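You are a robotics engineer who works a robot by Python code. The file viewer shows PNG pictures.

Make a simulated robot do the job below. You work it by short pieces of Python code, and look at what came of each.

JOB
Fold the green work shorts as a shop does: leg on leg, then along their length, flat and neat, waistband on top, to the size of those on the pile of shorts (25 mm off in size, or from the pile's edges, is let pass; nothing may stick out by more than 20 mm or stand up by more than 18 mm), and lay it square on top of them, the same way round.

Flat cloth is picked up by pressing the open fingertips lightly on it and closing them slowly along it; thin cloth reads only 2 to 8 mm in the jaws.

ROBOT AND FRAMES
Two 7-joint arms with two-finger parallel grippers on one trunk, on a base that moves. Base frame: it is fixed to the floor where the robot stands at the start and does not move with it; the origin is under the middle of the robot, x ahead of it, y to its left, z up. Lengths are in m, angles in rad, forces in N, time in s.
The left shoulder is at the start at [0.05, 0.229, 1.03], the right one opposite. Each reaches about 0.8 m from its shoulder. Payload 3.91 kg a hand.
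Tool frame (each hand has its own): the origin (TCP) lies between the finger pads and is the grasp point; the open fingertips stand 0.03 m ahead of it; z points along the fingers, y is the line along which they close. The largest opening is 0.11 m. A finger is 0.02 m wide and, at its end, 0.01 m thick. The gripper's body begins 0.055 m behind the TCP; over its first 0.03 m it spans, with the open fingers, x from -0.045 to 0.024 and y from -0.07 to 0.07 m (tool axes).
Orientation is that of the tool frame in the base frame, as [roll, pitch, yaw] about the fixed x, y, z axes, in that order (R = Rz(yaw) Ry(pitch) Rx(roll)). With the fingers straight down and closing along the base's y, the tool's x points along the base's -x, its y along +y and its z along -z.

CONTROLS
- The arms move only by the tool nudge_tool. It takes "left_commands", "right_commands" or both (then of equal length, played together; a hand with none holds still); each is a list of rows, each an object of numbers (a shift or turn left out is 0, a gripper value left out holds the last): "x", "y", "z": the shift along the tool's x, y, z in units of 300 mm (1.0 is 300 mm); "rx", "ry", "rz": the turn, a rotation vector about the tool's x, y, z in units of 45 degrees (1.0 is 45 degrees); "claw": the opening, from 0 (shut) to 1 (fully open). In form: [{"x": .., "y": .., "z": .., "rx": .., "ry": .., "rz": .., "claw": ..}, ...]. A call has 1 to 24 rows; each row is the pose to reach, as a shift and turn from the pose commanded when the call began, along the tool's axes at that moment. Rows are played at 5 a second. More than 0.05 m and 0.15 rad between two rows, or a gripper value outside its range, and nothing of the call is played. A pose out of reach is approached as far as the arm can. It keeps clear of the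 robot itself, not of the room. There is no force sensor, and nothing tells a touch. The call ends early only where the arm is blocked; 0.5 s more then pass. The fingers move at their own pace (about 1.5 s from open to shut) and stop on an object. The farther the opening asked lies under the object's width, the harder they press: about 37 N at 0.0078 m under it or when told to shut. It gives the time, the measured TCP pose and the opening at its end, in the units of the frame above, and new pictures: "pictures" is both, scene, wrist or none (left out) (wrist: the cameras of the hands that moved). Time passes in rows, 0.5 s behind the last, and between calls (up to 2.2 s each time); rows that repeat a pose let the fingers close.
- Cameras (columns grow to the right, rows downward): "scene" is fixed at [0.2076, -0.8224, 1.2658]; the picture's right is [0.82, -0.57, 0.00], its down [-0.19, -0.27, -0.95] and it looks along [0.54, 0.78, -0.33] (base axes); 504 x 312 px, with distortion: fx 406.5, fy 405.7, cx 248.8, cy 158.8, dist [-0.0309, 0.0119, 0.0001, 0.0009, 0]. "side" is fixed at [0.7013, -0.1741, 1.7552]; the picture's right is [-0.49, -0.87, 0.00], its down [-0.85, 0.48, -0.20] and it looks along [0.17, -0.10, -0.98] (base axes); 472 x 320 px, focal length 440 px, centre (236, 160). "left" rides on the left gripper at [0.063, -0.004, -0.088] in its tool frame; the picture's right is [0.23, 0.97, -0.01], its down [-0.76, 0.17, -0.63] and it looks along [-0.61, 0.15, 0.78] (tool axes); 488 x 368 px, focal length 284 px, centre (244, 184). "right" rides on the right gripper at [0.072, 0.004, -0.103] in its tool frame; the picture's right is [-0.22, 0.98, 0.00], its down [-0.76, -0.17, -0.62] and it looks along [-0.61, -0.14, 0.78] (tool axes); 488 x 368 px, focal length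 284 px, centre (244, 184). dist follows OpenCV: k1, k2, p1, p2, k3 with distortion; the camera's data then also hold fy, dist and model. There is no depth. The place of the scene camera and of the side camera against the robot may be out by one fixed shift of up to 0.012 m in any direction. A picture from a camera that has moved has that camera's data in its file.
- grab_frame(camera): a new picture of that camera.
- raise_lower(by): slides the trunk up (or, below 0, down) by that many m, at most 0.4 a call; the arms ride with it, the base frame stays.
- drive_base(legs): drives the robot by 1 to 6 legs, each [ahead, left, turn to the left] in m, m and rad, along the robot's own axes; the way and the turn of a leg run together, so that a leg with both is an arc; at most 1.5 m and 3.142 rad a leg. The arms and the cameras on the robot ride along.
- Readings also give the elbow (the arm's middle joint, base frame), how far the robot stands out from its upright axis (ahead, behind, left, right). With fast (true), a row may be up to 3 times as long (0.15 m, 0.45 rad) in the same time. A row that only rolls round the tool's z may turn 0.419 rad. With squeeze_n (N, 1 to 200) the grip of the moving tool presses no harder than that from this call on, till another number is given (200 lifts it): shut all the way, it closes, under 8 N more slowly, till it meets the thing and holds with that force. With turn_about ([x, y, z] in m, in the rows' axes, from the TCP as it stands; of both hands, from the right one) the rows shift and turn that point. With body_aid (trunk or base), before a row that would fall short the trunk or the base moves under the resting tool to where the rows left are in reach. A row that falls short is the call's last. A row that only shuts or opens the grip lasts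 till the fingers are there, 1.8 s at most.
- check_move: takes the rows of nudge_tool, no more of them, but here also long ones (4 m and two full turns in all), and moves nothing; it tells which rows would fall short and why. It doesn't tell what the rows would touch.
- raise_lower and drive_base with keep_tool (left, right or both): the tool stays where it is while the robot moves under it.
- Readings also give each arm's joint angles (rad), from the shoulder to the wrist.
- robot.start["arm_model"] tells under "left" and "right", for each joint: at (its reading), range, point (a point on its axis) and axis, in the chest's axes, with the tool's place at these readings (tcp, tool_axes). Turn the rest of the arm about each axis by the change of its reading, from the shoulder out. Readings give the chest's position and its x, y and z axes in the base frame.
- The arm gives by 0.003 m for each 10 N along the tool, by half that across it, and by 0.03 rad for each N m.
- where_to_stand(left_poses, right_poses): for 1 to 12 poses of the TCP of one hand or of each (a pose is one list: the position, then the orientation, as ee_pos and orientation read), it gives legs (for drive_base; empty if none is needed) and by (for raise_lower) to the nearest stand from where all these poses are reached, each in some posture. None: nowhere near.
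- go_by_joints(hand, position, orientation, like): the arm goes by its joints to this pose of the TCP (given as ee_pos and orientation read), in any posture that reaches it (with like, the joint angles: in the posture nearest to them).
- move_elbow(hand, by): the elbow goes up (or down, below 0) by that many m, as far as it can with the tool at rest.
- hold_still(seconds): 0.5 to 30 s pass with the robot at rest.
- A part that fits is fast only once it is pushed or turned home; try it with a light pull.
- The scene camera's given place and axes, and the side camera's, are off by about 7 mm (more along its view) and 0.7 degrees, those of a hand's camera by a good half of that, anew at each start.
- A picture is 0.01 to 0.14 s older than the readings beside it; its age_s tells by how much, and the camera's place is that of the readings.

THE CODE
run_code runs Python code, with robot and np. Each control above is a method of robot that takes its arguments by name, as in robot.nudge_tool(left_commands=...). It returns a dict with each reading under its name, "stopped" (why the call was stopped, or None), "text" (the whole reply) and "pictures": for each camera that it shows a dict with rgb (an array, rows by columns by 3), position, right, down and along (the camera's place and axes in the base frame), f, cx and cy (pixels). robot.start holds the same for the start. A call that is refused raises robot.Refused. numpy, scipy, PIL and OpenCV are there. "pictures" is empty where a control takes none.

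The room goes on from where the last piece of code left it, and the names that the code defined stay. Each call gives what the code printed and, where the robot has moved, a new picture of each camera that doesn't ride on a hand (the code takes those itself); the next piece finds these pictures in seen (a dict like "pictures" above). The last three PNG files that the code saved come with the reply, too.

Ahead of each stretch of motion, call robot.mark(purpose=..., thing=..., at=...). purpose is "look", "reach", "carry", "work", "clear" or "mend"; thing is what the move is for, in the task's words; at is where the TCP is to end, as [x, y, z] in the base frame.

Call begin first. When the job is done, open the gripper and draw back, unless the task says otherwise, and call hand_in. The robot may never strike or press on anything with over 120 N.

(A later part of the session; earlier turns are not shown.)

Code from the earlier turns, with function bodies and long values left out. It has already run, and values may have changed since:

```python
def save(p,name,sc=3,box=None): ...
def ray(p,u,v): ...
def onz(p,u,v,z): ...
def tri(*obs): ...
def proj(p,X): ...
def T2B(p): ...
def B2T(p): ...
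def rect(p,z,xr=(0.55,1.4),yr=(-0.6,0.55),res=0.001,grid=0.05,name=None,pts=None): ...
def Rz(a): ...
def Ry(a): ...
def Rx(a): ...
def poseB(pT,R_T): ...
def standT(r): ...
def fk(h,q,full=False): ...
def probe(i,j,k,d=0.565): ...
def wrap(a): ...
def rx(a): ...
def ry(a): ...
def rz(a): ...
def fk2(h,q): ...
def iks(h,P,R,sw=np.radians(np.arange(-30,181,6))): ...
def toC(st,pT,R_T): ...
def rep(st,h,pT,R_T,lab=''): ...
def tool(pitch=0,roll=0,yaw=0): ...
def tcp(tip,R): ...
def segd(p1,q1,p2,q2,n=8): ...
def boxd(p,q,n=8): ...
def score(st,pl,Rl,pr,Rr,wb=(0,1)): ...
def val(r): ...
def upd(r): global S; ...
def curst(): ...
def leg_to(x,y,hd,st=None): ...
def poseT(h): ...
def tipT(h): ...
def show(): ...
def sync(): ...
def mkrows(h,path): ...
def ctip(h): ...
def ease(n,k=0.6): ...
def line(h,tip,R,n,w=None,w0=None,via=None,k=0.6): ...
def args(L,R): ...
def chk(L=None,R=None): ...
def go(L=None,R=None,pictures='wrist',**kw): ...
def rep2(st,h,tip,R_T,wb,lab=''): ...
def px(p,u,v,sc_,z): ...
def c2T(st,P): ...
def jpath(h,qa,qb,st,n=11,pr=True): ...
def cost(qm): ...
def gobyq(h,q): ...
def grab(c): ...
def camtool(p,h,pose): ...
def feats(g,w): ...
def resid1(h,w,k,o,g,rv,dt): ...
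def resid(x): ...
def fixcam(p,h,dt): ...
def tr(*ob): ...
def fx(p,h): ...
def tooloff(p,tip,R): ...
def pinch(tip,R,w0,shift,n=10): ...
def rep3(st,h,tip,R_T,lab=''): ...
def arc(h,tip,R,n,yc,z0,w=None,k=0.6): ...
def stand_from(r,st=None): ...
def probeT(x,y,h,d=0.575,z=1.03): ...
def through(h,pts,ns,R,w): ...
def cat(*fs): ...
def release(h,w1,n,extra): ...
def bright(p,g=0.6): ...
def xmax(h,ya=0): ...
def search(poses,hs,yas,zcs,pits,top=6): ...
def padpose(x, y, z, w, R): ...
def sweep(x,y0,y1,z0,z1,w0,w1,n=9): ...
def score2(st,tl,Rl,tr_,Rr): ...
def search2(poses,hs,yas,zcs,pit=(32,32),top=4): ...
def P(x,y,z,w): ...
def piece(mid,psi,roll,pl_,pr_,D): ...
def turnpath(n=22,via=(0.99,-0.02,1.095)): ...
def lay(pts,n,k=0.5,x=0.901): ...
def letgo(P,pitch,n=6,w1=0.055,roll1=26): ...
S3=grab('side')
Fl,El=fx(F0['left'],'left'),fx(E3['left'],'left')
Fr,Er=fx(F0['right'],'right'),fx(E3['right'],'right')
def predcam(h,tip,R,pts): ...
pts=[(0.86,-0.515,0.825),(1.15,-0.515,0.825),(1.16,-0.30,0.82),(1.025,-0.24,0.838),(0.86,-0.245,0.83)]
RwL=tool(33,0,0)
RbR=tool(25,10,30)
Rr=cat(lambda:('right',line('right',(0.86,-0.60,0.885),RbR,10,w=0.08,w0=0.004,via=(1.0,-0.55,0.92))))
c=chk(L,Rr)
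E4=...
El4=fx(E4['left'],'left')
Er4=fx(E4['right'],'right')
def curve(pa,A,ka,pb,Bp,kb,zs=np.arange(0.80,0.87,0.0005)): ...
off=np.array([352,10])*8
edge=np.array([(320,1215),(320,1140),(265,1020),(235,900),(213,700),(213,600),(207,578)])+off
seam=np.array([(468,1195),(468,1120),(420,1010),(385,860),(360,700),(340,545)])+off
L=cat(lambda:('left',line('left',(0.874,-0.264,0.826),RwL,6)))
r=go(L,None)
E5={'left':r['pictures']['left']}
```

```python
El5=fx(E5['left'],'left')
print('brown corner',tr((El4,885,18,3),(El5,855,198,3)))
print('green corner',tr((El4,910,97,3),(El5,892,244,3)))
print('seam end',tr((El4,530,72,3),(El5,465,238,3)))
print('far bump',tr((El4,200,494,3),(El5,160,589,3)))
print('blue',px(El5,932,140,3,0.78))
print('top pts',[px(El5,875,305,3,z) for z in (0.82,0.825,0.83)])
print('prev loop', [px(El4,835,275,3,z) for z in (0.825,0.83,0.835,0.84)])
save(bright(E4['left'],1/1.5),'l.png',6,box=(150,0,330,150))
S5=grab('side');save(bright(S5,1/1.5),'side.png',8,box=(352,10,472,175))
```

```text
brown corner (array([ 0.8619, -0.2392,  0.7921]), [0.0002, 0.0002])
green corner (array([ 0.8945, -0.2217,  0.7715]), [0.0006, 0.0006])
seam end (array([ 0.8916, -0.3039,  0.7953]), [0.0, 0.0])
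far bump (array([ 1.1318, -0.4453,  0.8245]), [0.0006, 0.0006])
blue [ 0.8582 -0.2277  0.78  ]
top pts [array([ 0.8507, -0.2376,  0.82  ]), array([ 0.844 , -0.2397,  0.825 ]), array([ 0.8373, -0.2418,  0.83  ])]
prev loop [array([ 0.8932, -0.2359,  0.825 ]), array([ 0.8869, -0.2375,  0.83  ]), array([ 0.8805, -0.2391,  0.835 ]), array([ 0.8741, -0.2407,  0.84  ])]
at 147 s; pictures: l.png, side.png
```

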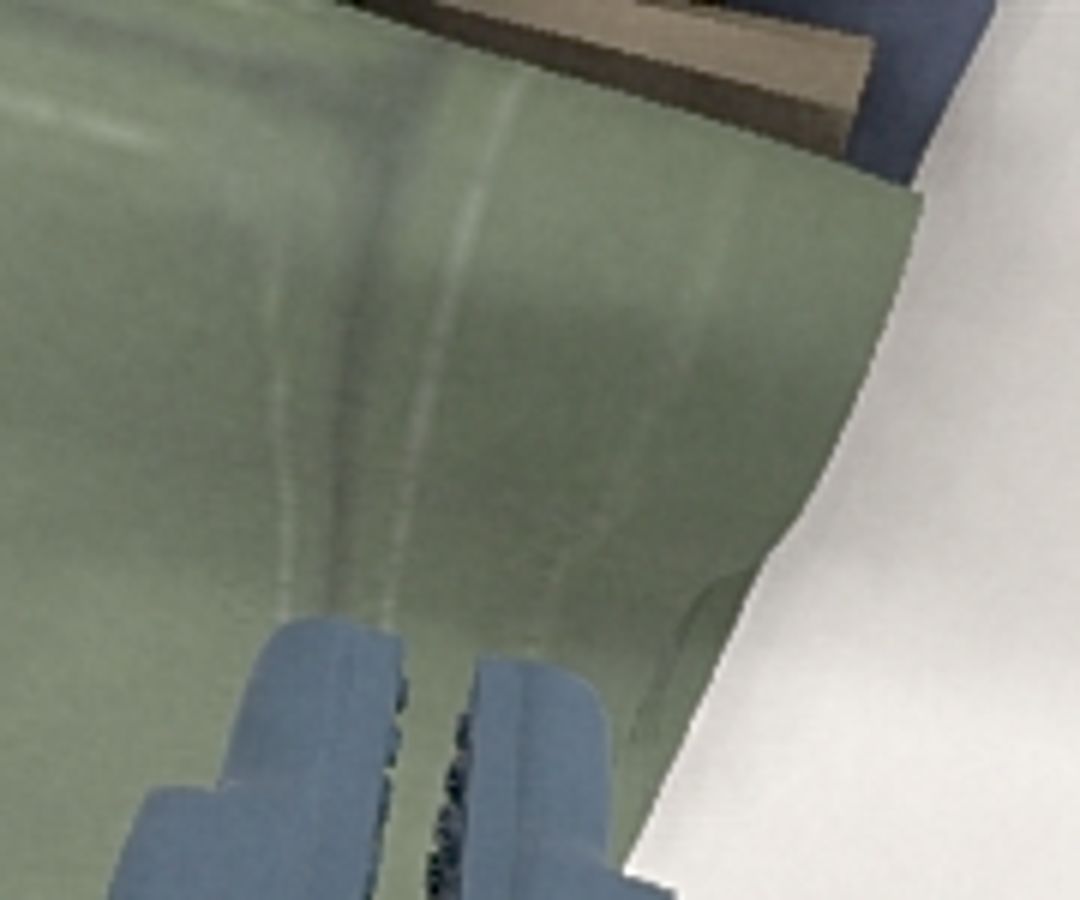

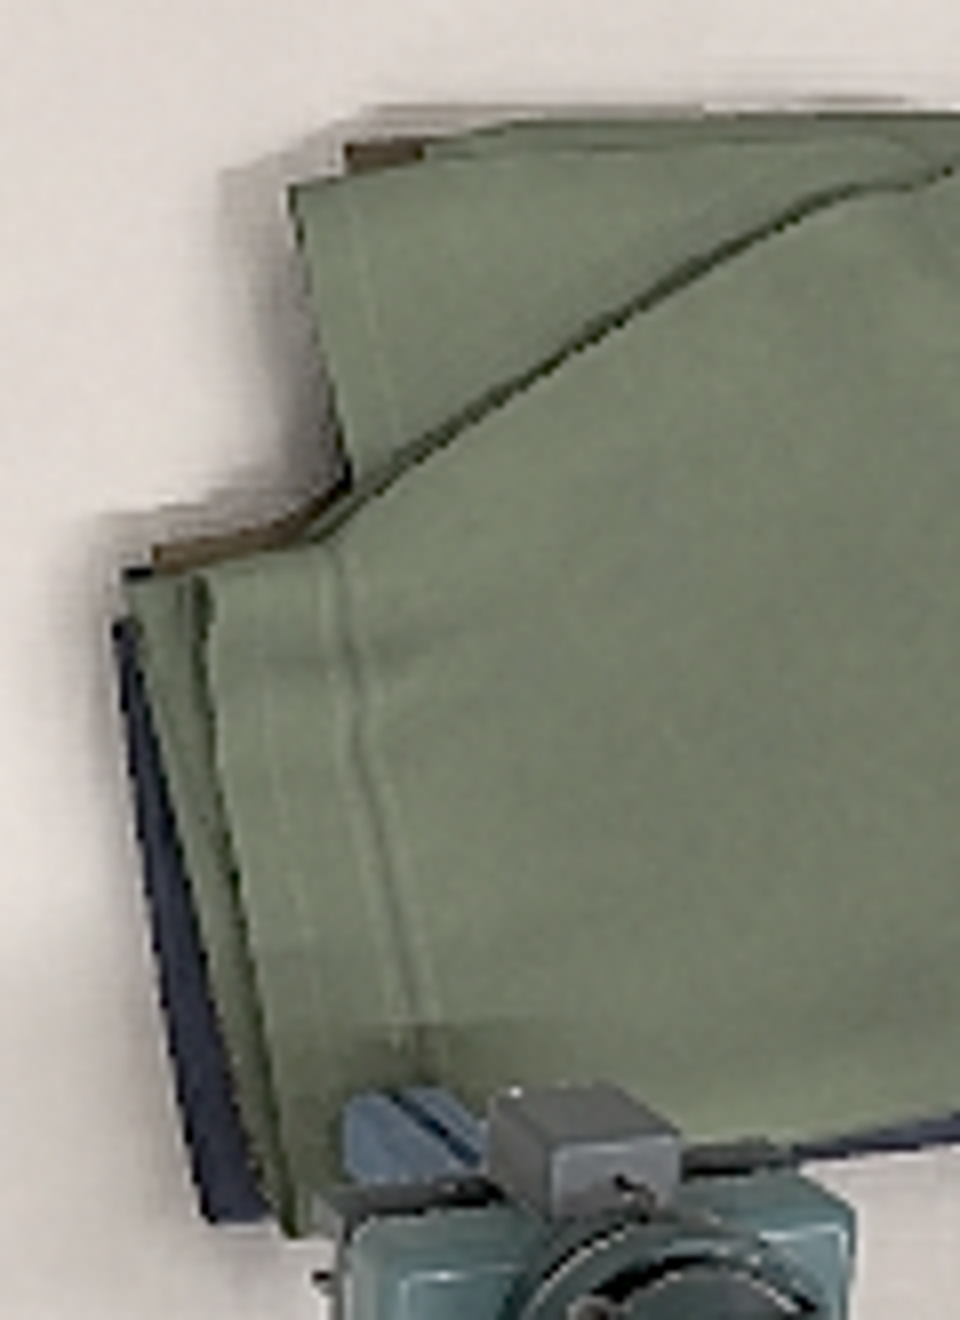

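```python
L=cat(lambda:('left',line('left',(0.872,-0.264,0.8155),RwL,3)))
r=go(L,None)
E6={'left':r['pictures']['left']}
save(bright(E6['left'],1.0/1.5),'l.png',3)
```

```text
t 148.1 stopped None stand [ 0.338 -0.583 22.007  1.087]
left tip [ 0.8723 -0.2642  0.8195] roll,pitch,yaw [ 0.  33.4  0.2] w 0.0038 q [1.398, 0.557, -1.587, 1.524, 1.052, -0.99, 0.726] elb [ 0.4931 -0.1143  1.0389]
right tip [ 0.859  -0.5989  0.8849] roll,pitch,yaw [10.1 24.9 29.8] w 0.0801 q [2.053, 0.887, -2.157, 2.135, -1.897, 1.098, -1.915] elb [ 0.7323 -0.9178  1.174 ]
left meas-cmd mm [ 0.3 -0.2  4. ]
right meas-cmd mm [-1.   1.1 -0.1]
["left joints allow a turn about the tool's z of: [4.014, -3.316]"]
at 148 s; pictures: scene, side, l.png
```

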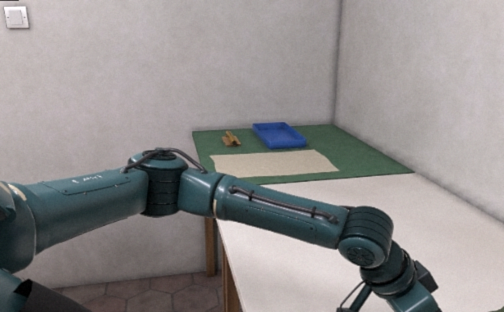

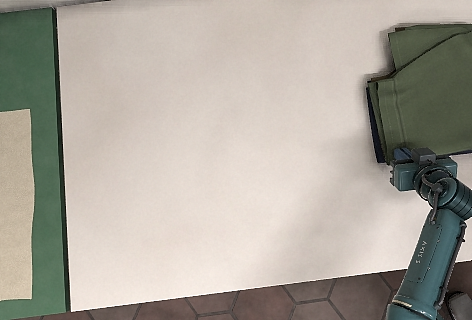

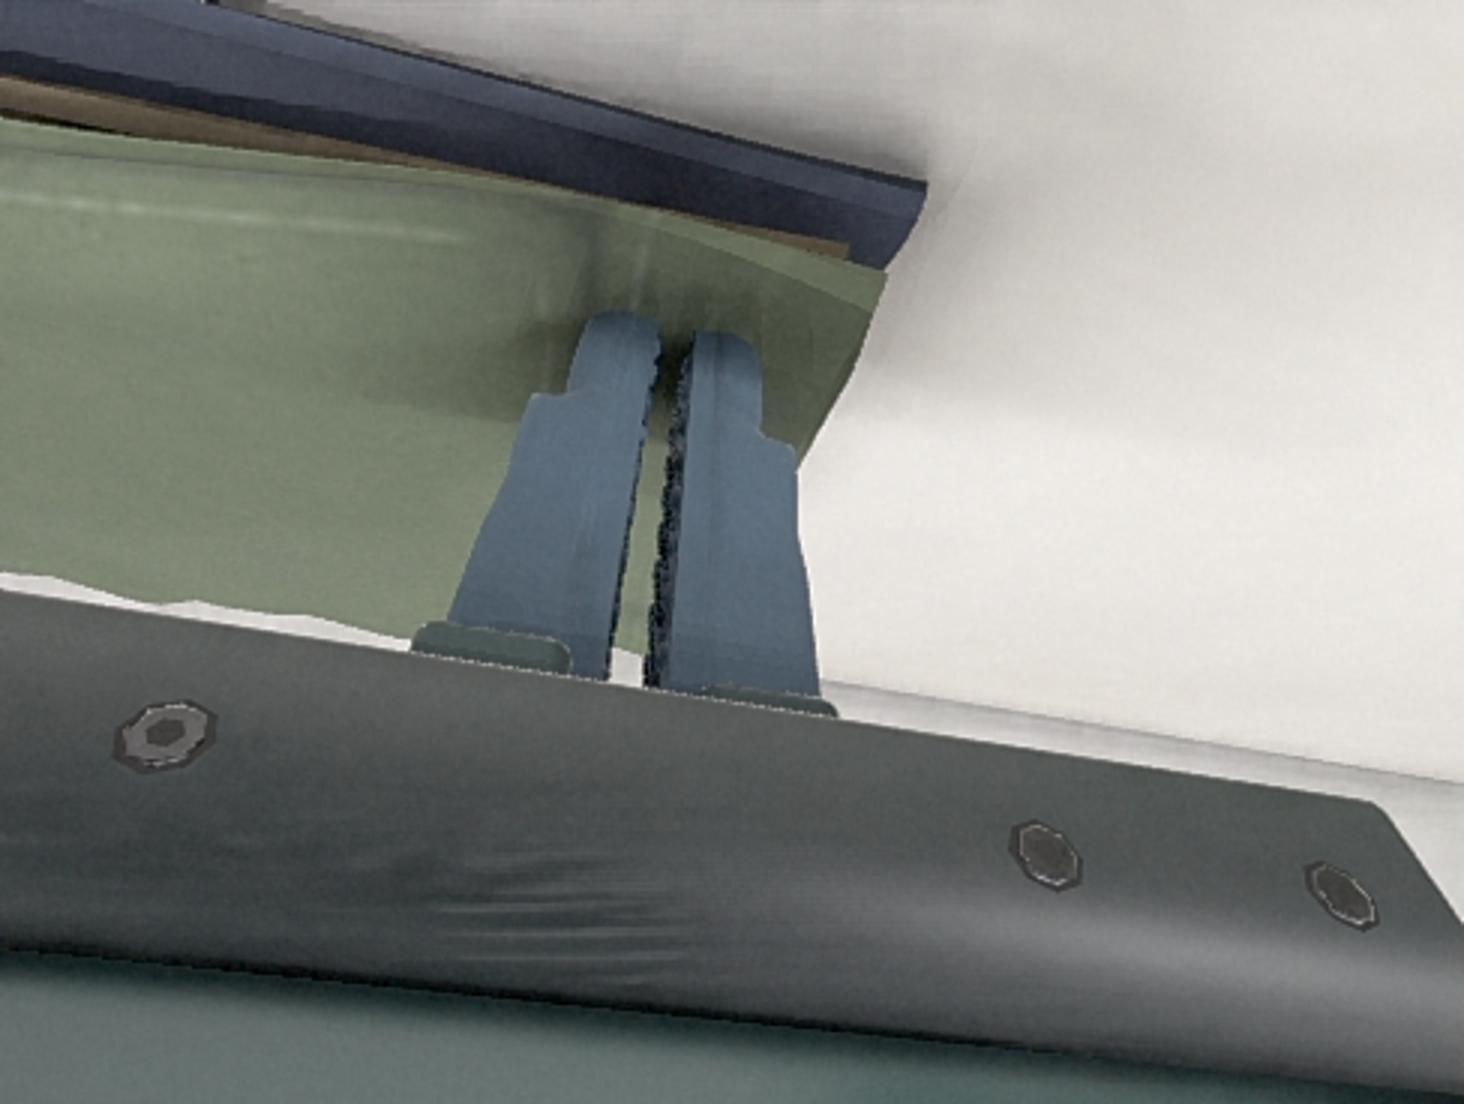

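```python
L=cat(lambda:('left',line('left',(0.874,-0.266,0.862),RwL,4)))
r=go(L,None)
E7={'left':r['pictures']['left']}
save(bright(E7['left'],1.0/1.5),'l.png',3)
S7=grab('side');save(bright(S7,1/1.5),'side.png',8,box=(352,10,472,175))
```

```text
t 149.4 stopped None stand [ 0.338 -0.583 22.007  1.087]
left tip [ 0.8738 -0.2668  0.8617] roll,pitch,yaw [-0.1 33.   0.1] w 0.0038 q [1.461, 0.557, -1.541, 1.543, 1.121, -1.077, 0.7] elb [ 0.4959 -0.1133  1.0569]
right tip [ 0.8593 -0.5986  0.8847] roll,pitch,yaw [10.1 24.9 29.8] w 0.0801 q [2.053, 0.887, -2.157, 2.135, -1.897, 1.098, -1.915] elb [ 0.7323 -0.9178  1.174 ]
left meas-cmd mm [-0.2 -0.8 -0.3]
right meas-cmd mm [-0.7  1.4 -0.3]
["left joints allow a turn about the tool's z of: [3.84, -3.316]"]
at 149 s; pictures: scene, side, l.png, side.png
```

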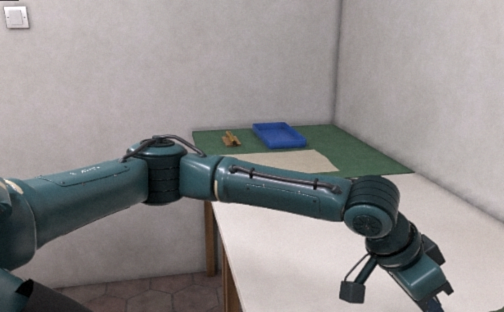

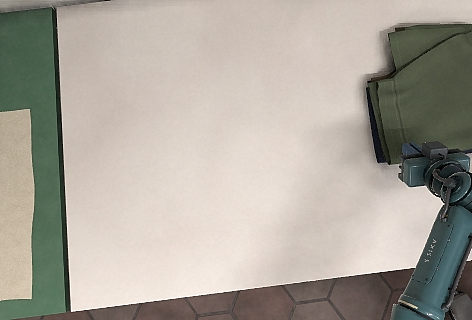

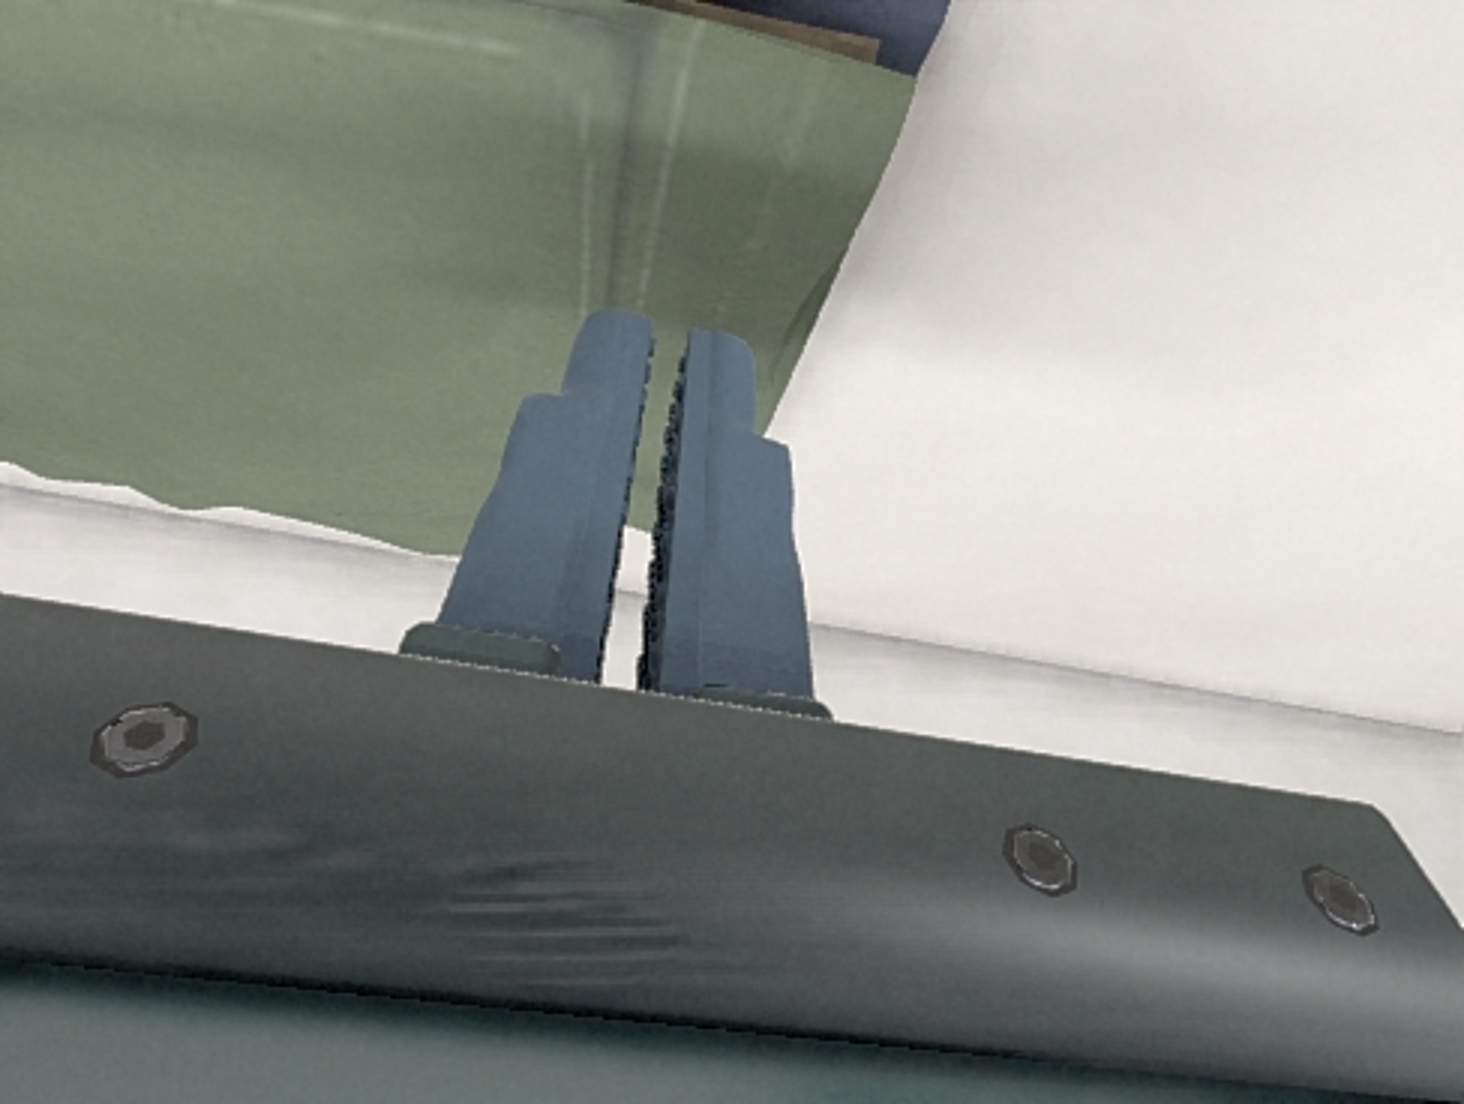

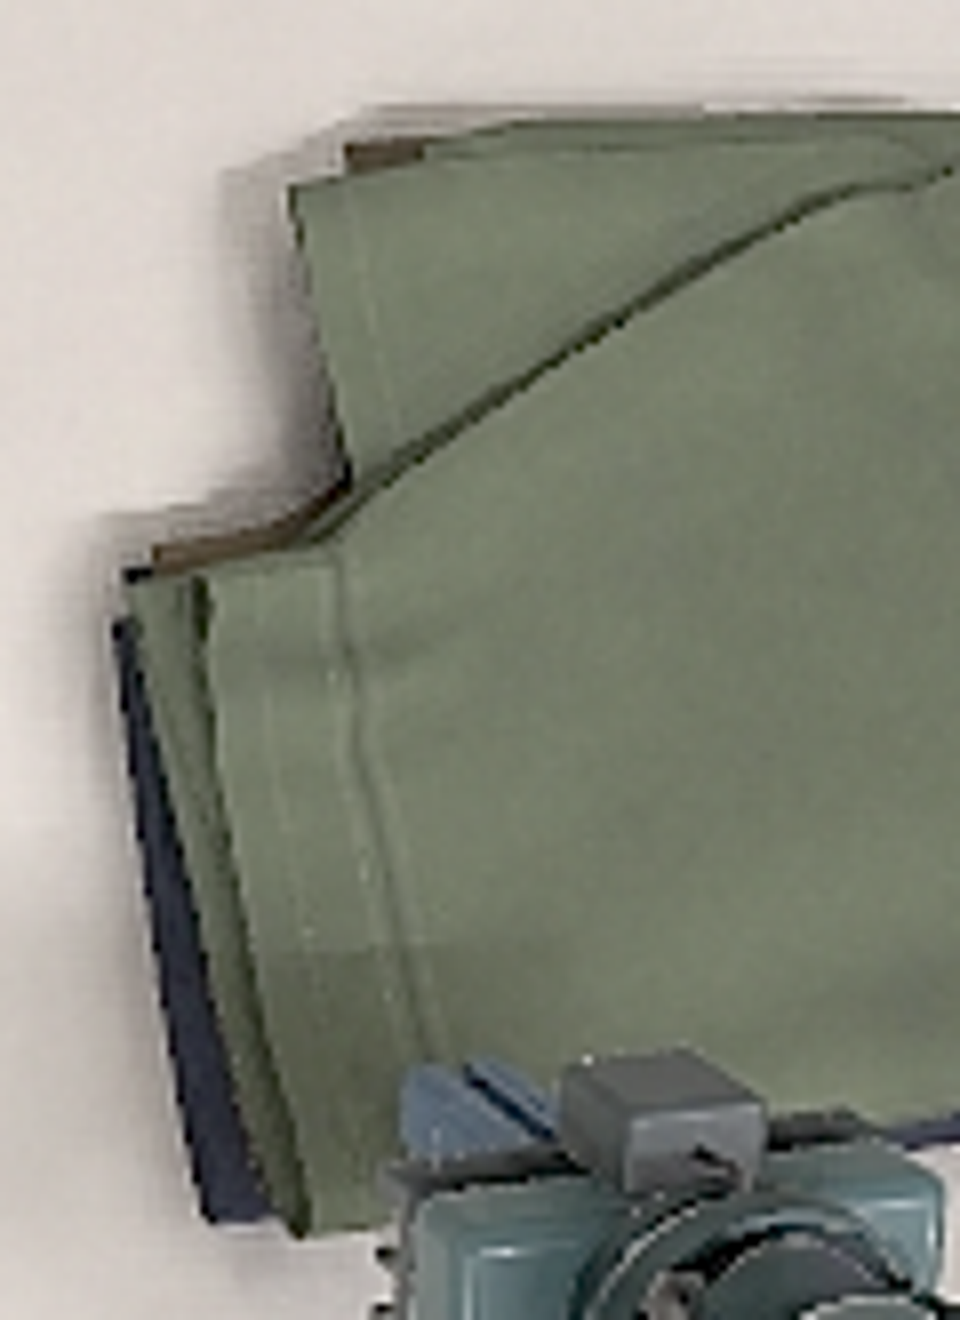

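```python
RwF=tool(37,0,0)
L=cat(lambda:('left',line('left',(1.014,-0.258,0.823),RwF,10,via=(1.014,-0.258,0.895))))
for p in L: print(p[0].round(3))
c=chk(L,None)
if 'every row is in reach' in c['text']:
    robot.mark(purpose='work',thing='green work shorts: pat the waistband flat',at=list(map(float,T2B(tcp((1.014,-0.258,0.823),RwF)))))
    r=go(L,None)
    E8={'left':r['pictures']['left']}
    save(bright(E8['left'],1.0/1.5),'l.png',3)
```

```text
[ 0.889 -0.265  0.865]
[ 0.911 -0.264  0.869]
[ 0.935 -0.263  0.872]
[ 0.959 -0.261  0.872]
[ 0.979 -0.26   0.869]
[ 0.995 -0.259  0.862]
[ 1.005 -0.258  0.852]
[ 1.011 -0.258  0.841]
[ 1.014 -0.258  0.831]
[ 1.014 -0.258  0.823]
every row is in reach
t 151.9 stopped None stand [ 0.338 -0.582 22.007  1.086]
left tip [ 1.0139 -0.2582  0.823 ] roll,pitch,yaw [ 0.1 37.  -0. ] w 0.0038 q [1.389, 0.054, -1.463, 0.569, 1.281, -0.831, 0.175] elb [ 0.5826 -0.2396  1.0321]
right tip [ 0.8592 -0.5988  0.8848] roll,pitch,yaw [10.1 24.9 29.8] w 0.0801 q [2.072, 0.88, -2.178, 2.135, -1.89, 1.086, -1.909] elb [ 0.7317 -0.917   1.1769]
left meas-cmd mm [-0.1 -0.2  0. ]
right meas-cmd mm [-0.8  1.2 -0.2]
["left joints allow a turn about the tool's z of: [3.142, -2.793]"]
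at 152 s; pictures: scene, side, l.png
```

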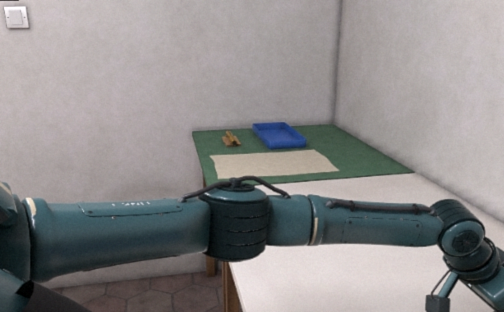

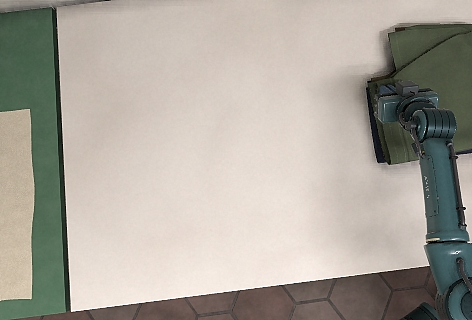

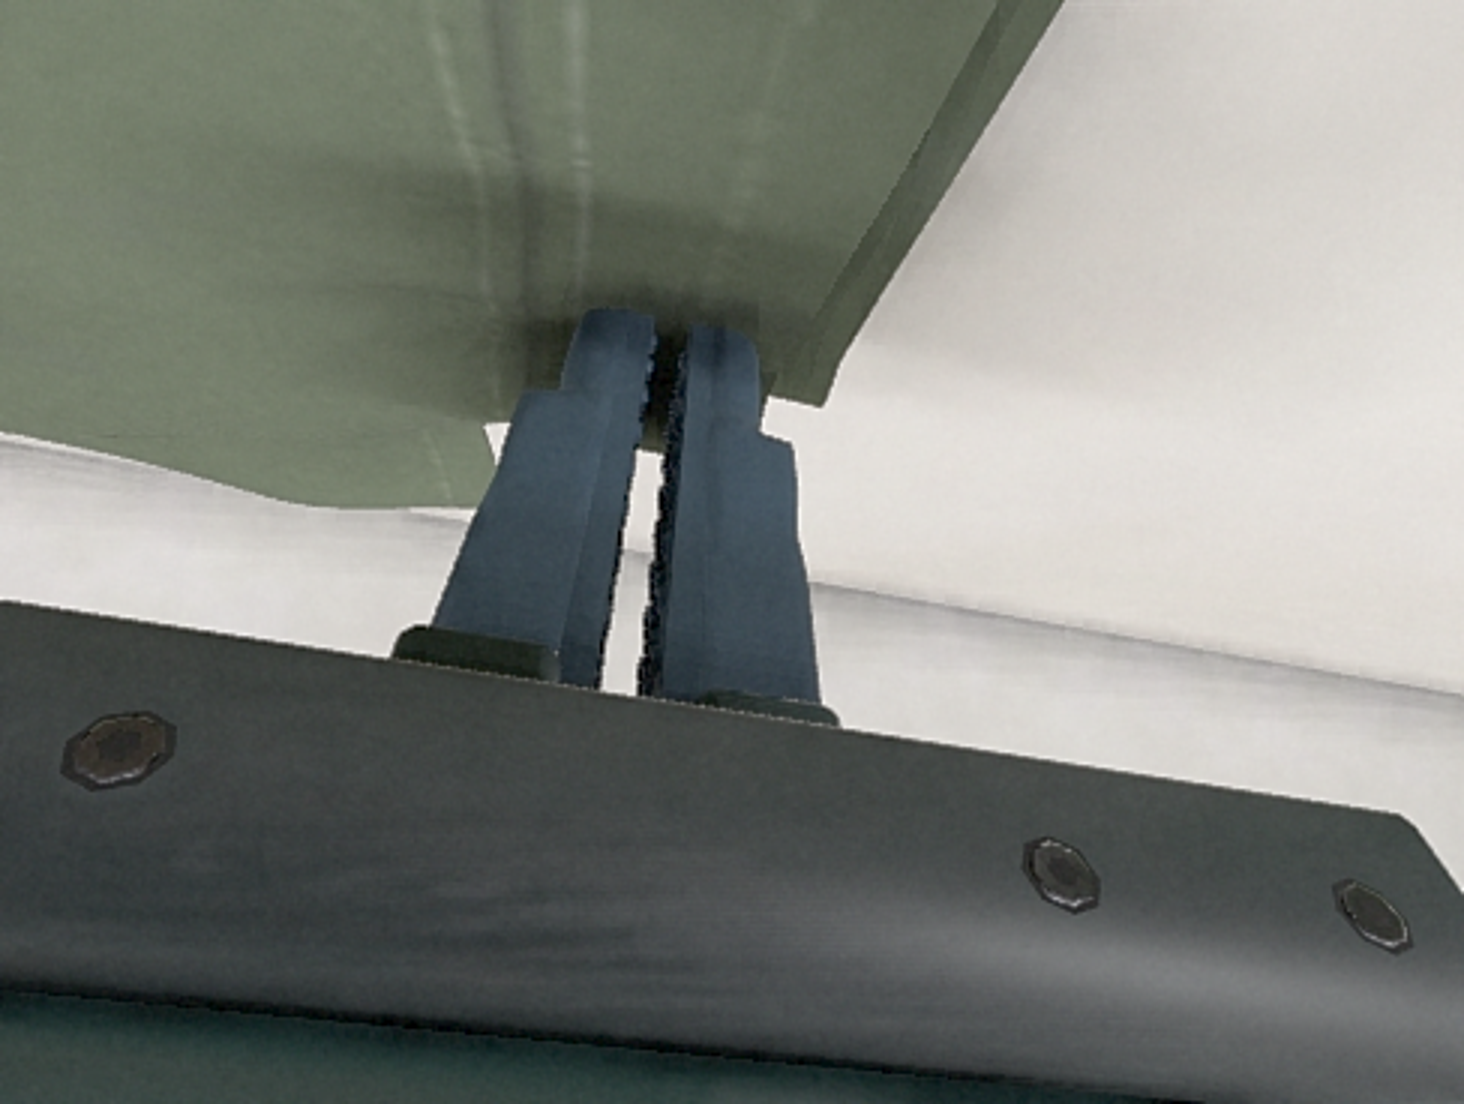

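```python
L=cat(lambda:('left',line('left',(1.014,-0.258,0.8155),RwF,3)),lambda:('left',line('left',(1.014,-0.258,0.8155),RwF,1)),
      lambda:('left',line('left',(0.975,-0.225,0.868),RwF,6,via=(1.014,-0.258,0.865))))
r=go(L,None)
E9={'left':r['pictures']['left']}
save(bright(E9['left'],1.0/1.5),'l.png',3)
```

```text
t 154.2 stopped None stand [ 0.338 -0.582 22.007  1.086]
left tip [ 0.9746 -0.2253  0.8684] roll,pitch,yaw [ 0.1 37.1 -0. ] w 0.0038 q [1.457, 0.314, -1.492, 0.962, 1.258, -0.923, 0.328] elb [ 0.5466 -0.1678  1.0539]
right tip [ 0.8592 -0.5988  0.8847] roll,pitch,yaw [10.1 24.9 29.8] w 0.0801 q [2.072, 0.88, -2.178, 2.135, -1.892, 1.084, -1.909] elb [ 0.7317 -0.917   1.1769]
left meas-cmd mm [-0.4 -0.3  0.4]
right meas-cmd mm [-0.8  1.2 -0.3]
["left joints allow a turn about the tool's z of: [3.316, -2.793]"]
at 154 s; pictures: scene, side, l.png
```

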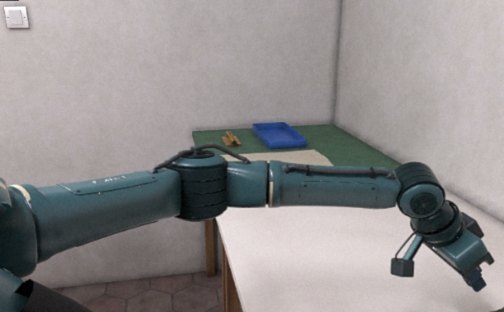

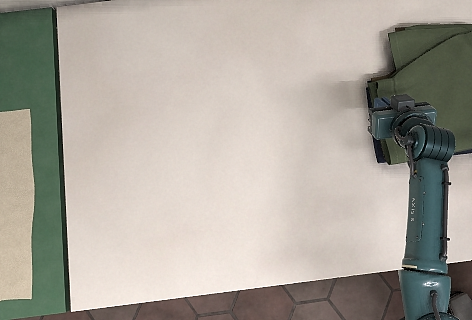

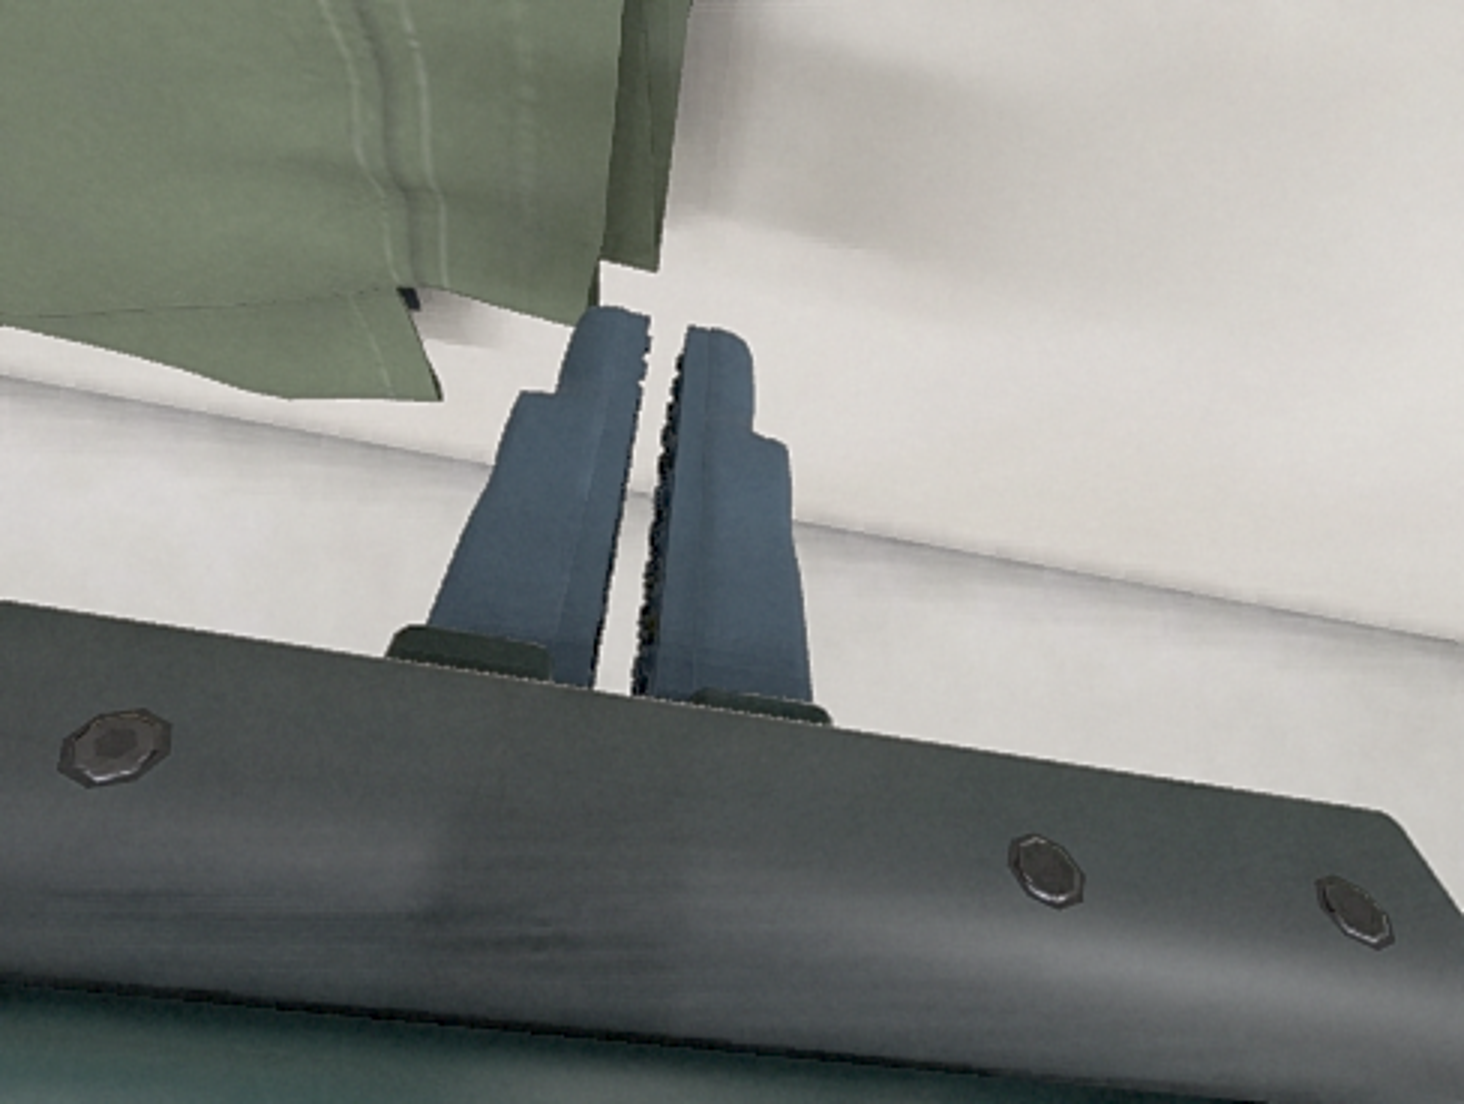

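```python
El9=fx(E9['left'],'left');El8=fx(E8['left'],'left')
print('lower layer corner',tr((El8,823,405,3),(El9,657,270,3)))
print('top corner',[px(El9,585,325,3,z) for z in (0.82,0.825,0.83,0.835,0.84)])
print('hem corner',[px(El9,441,400,3,z) for z in (0.81,0.815,0.82,0.825)])
for tip,R in [((0.84,-0.14,0.86),tool(30,0,-30)),((0.84,-0.14,0.86),tool(30,0,-15)),((0.82,-0.15,0.86),tool(30,0,-25)),((0.86,-0.14,0.85),tool(30,0,-40))]:
    print(predcam('left',tip,R,pts));rep3(curst(),'left',tip,R)
```

```text
lower layer corner (array([ 1.0301, -0.2281,  0.8142]), [0.0003, 0.0003])
top corner [array([ 1.0539, -0.2438,  0.82  ]), array([ 1.0443, -0.2431,  0.825 ]), array([ 1.0347, -0.2424,  0.83  ]), array([ 1.0251, -0.2417,  0.835 ]), array([ 1.0156, -0.241 ,  0.84  ])]
hem corner [array([ 1.1519, -0.2957,  0.81  ]), array([ 1.1389, -0.2929,  0.815 ]), array([ 1.126, -0.29 ,  0.82 ]), array([ 1.113 , -0.2872,  0.825 ])]
(array([ 0.732 , -0.112 ,  0.9339]), array([[-652.,  686.],
       [ 213.,  779.],
       [ 562.,  698.],
       [ 560.,  652.],
       [ 200.,  446.]]))
 l d=0.482 sw -29..134 best 90 m0.99 q[ 1.5  0.8 -1.6  1.5  1.4 -1.  -0.2]
(array([ 0.7274, -0.1276,  0.9312]), array([[-1233.,   353.],
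       [   -7.,   678.],
       [  416.,   661.],
       [  437.,   615.],
       [  118.,   325.]]))
 l d=0.482 sw -29..134 best 90 m0.99 q[ 1.5  0.8 -1.6  1.5  1.4 -1.   0.1]
(array([ 0.7101, -0.127 ,  0.9328]), array([[-649.,  615.],
       [ 186.,  753.],
       [ 545.,  693.],
       [ 563.,  651.],
       [ 280.,  445.]]))
 l d=0.460 sw -29..134 best 90 m0.98 q[ 1.5  0.8 -1.6  1.6  1.3 -1.  -0. ]
(array([ 0.757 , -0.1026,  0.9268]), array([[-492.,  852.],
       [ 321.,  840.],
       [ 644.,  722.],
       [ 620.,  680.],
       [ 174.,  522.]]))
 l d=0.501 sw -29..138 best 90 m1.00 q[ 1.5  0.7 -1.6  1.4  1.4 -1.  -0.4]
at 154 s; pictures: none, as the robot has not moved
```

```python
RbL=tool(33,0,-8);tb=(0.835,-0.145,0.862)
print(predcam('left',tb,RbL,pts))
L=cat(lambda:('left',line('left',tb,RbL,7,via=(0.91,-0.17,0.872))))
c=chk(L,None)
if 'every row is in reach' in c['text']:
    robot.mark(purpose='clear',thing='green work shorts',at=list(map(float,T2B(tcp(tb,RbL)))))
    r=go(L,None)
    E10={'left':r['pictures']['left']}
    save(bright(E10['left'],1.0/1.5),'l.png',3)
    S10=grab('side');save(bright(S10,1/1.5),'side.png',8,box=(352,10,472,175))
```

```text
(array([ 0.7179, -0.1402,  0.9267]), array([[-1532.,    96.],
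       [  -91.,   578.],
       [  365.,   599.],
       [  403.,   563.],
       [  131.,   258.]]))
every row is in reach
t 156.1 stopped None stand [ 0.338 -0.583 22.002  1.087]
left tip [ 0.8349 -0.1453  0.8625] roll,pitch,yaw [-0.1 33.2 -7.7] w 0.0038 q [1.445, 0.829, -1.517, 1.538, 1.278, -0.984, 0.258] elb [ 0.4241 -0.0679  1.0597]
right tip [ 0.8591 -0.599   0.8845] roll,pitch,yaw [10.1 24.9 29.8] w 0.0801 q [2.07, 0.88, -2.18, 2.136, -1.894, 1.084, -1.908] elb [ 0.7319 -0.9169  1.1782]
left meas-cmd mm [-0.1 -0.3  0.5]
right meas-cmd mm [-0.9  1.  -0.5]
["left joints allow a turn about the tool's z of: [3.316, -2.793]"]
at 156 s; pictures: scene, side, l.png, side.png
```

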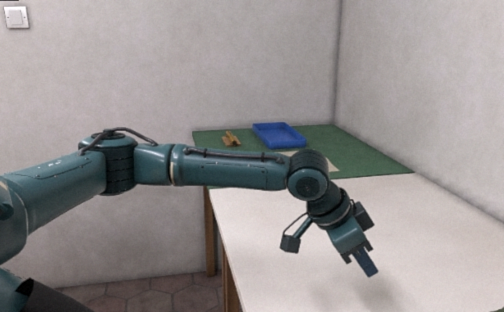

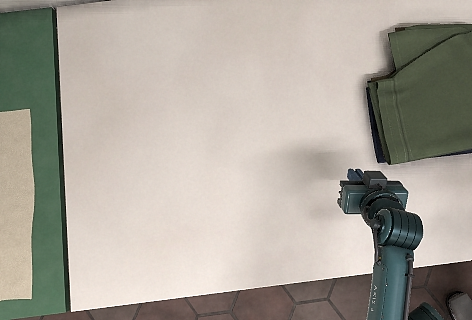

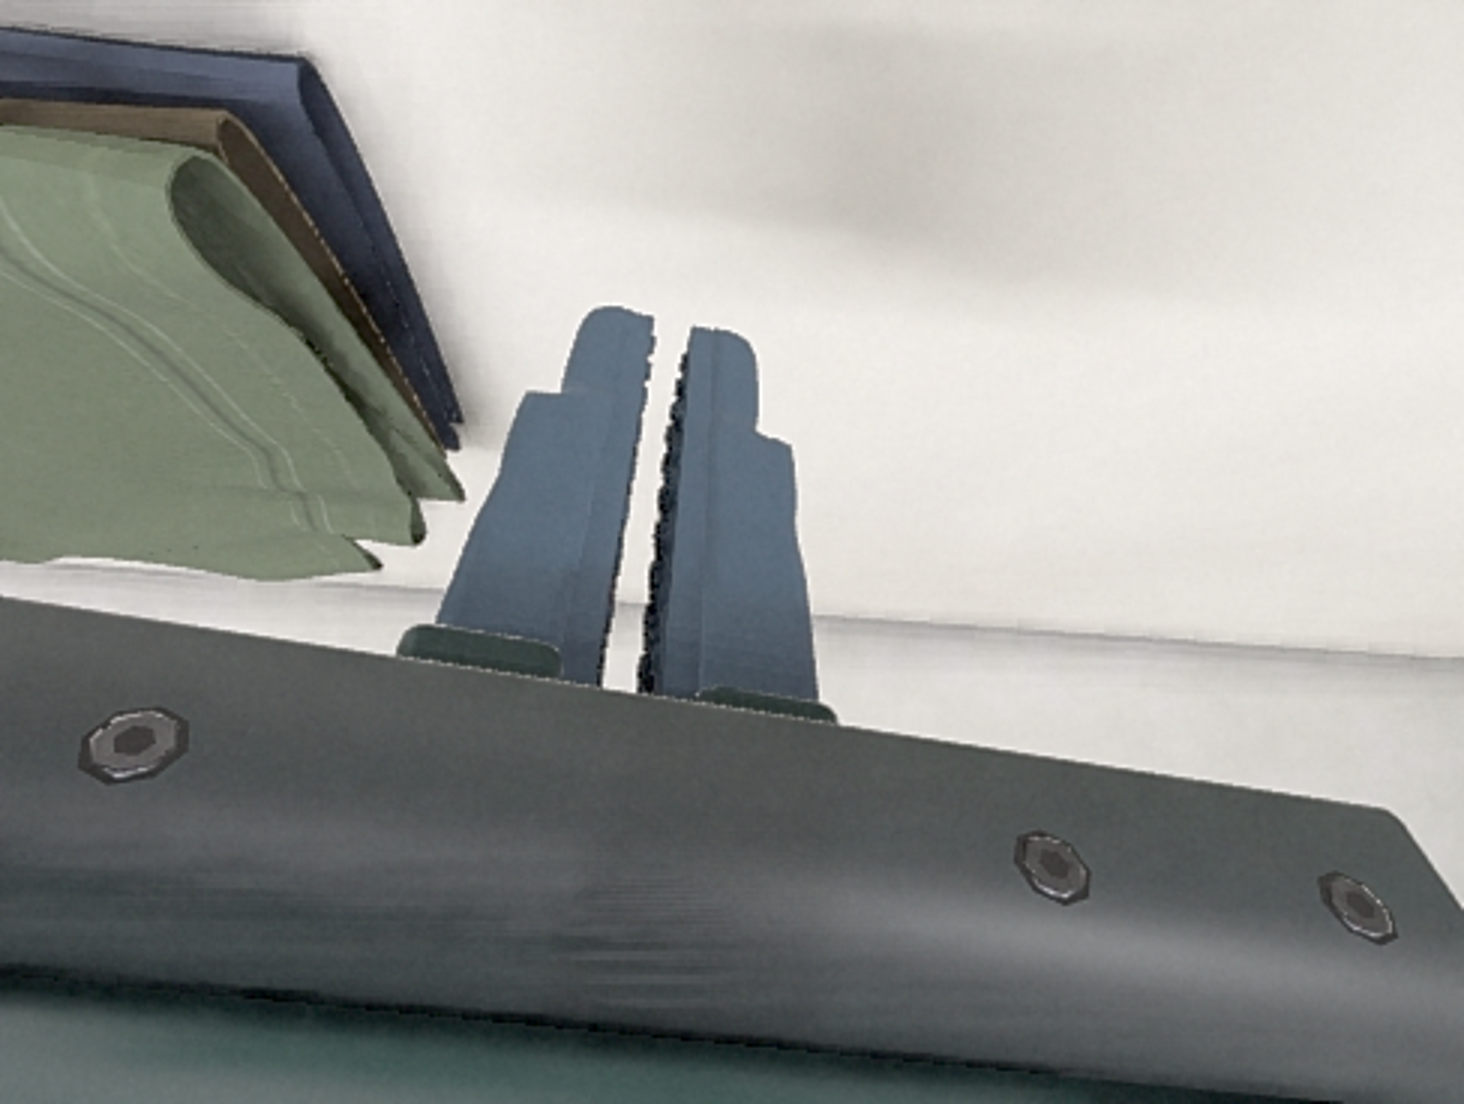

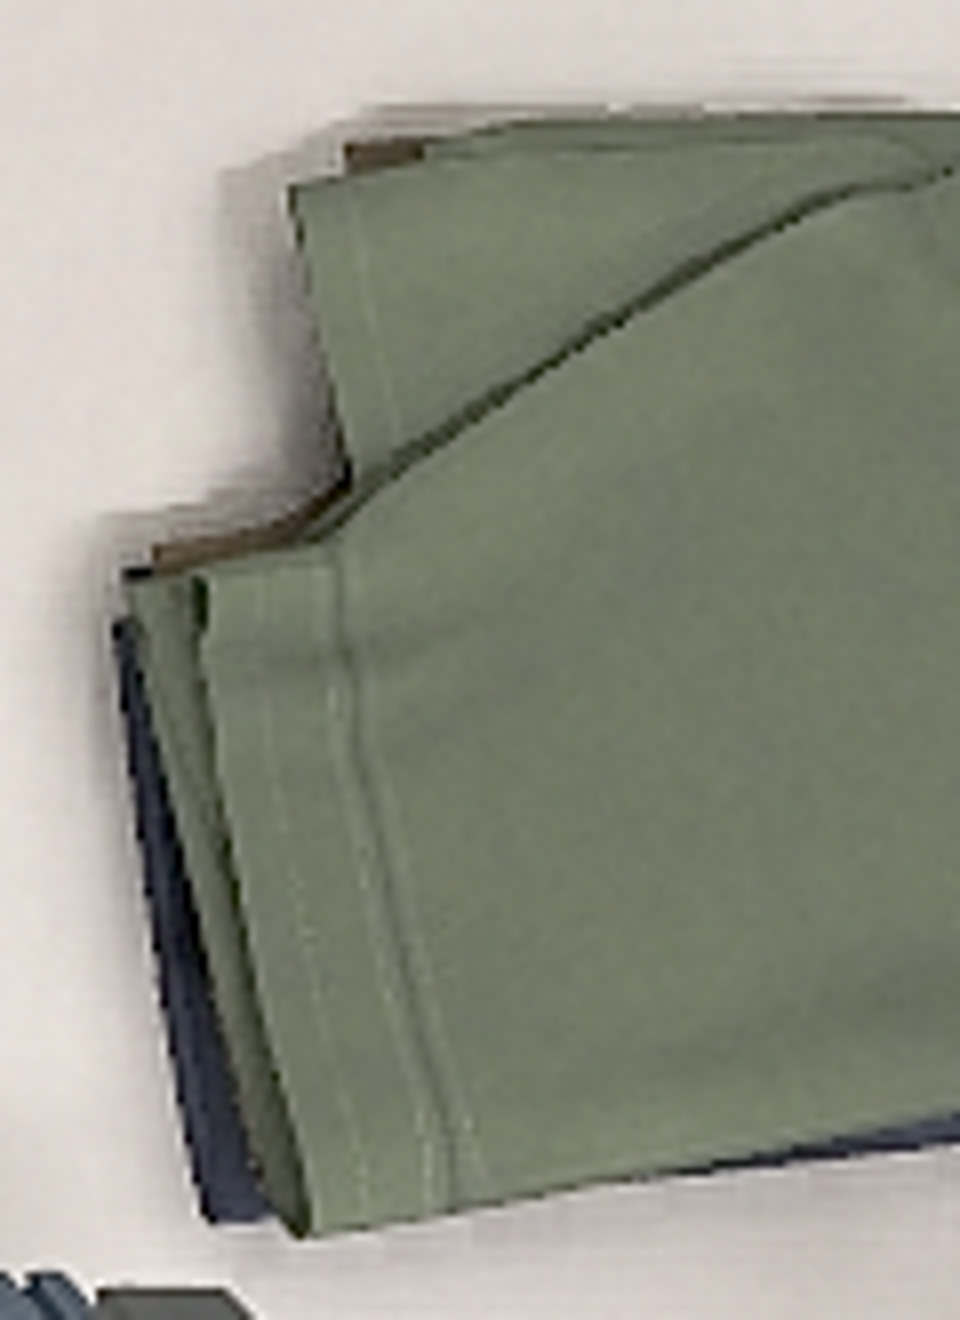

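```python
El10=fx(E10['left'],'left');El7=fx(E7['left'],'left')
save(bright(E10['left'],1/1.5),'l.png',7,box=(0,0,180,200))
A=[(185,160),(168,190),(180,225),(205,260),(240,292),(280,318),(320,360),(360,415),(385,455),(400,490),(411,510),(411,543)]
print('edge vs E7');curve(El10,A[:7],3,El7,[(917,76),(900,140),(880,185),(850,240),(830,275),(800,312),(780,350),(760,390)],3)
print('edge vs E9');curve(El10,A[6:],3,El9,[(622,0),(615,100),(608,200),(600,262),(590,290),(585,325)],3)
Sm=[(0,235),(40,272),(90,305),(140,340),(190,390),(240,435),(270,465),(280,488),(305,497),(315,530)]
print('seam vs E7');curve(El10,Sm[:5],3,El7,[(650,10),(632,60),(625,150),(618,230),(612,305)],3)
print('seam vs E9');curve(El10,Sm[4:],3,El9,[(355,0),(385,60),(388,150),(410,200),(420,285)],3)
print('lower corner',tr((El9,657,270,3),(El10,465,500,3)))
print('hem corner',tr((El9,441,400,3),(El10,383,567,3)))
print('hem bump',tr((El9,290,399,3),(El10,270,580,3)))
```

```text
edge vs E7
(185, 160) [ 0.8503 -0.2367  0.8165] 0.32
(168, 190) [ 0.8496 -0.2376  0.824 ] 0.61
(180, 225) [ 0.856  -0.2382  0.8265] 0.48
(205, 260) [ 0.8658 -0.2383  0.827 ] 0.34
(240, 292) [ 0.8794 -0.2381  0.825 ] 0.5
(280, 318) [ 0.896  -0.2375  0.8205] 0.17
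(320, 360) [ 0.9211 -0.2382  0.817 ] 0.21
edge vs E9
(320, 360) [ 0.9525 -0.253   0.8   ] 50.06
(360, 415) [ 0.9593 -0.2408  0.814 ] 0.53
(385, 455) [ 0.9858 -0.2409  0.8155] 0.27
(400, 490) [ 1.0048 -0.2404  0.8205] 0.16
(411, 510) [ 1.0225 -0.2412  0.8215] 0.24
(411, 543) [ 1.032  -0.2421  0.8315] 0.11
seam vs E7
(0, 235) [ 0.8675 -0.279   0.8245] 0.33
(40, 272) [ 0.8795 -0.2792  0.8245] 0.62
(90, 305) [ 0.8944 -0.2787  0.8225] 0.48
(140, 340) [ 0.9133 -0.2788  0.82  ] 0.2
(190, 390) [ 0.9362 -0.2778  0.8215] 15.48
seam vs E9
(190, 390) [ 0.9807 -0.3053  0.8   ] 39.44
(240, 435) [ 0.9705 -0.2805  0.819 ] 0.42
(270, 465) [ 0.9968 -0.2825  0.818 ] 0.29
(280, 488) [ 1.0012 -0.2796  0.8245] 0.23
(305, 497) [ 1.0297 -0.2835  0.817 ] 0.15
(315, 530) [ 1.0372 -0.2805  0.8275] 0.43
lower corner (array([ 1.0414, -0.2277,  0.8083]), [0.0008, 0.0008])
hem corner (array([ 1.1716, -0.2996,  0.8029]), [0.0006, 0.0006])
hem bump (array([ 1.1455, -0.3433,  0.8221]), [0.0008, 0.0008])
at 156 s; pictures: l.png
```

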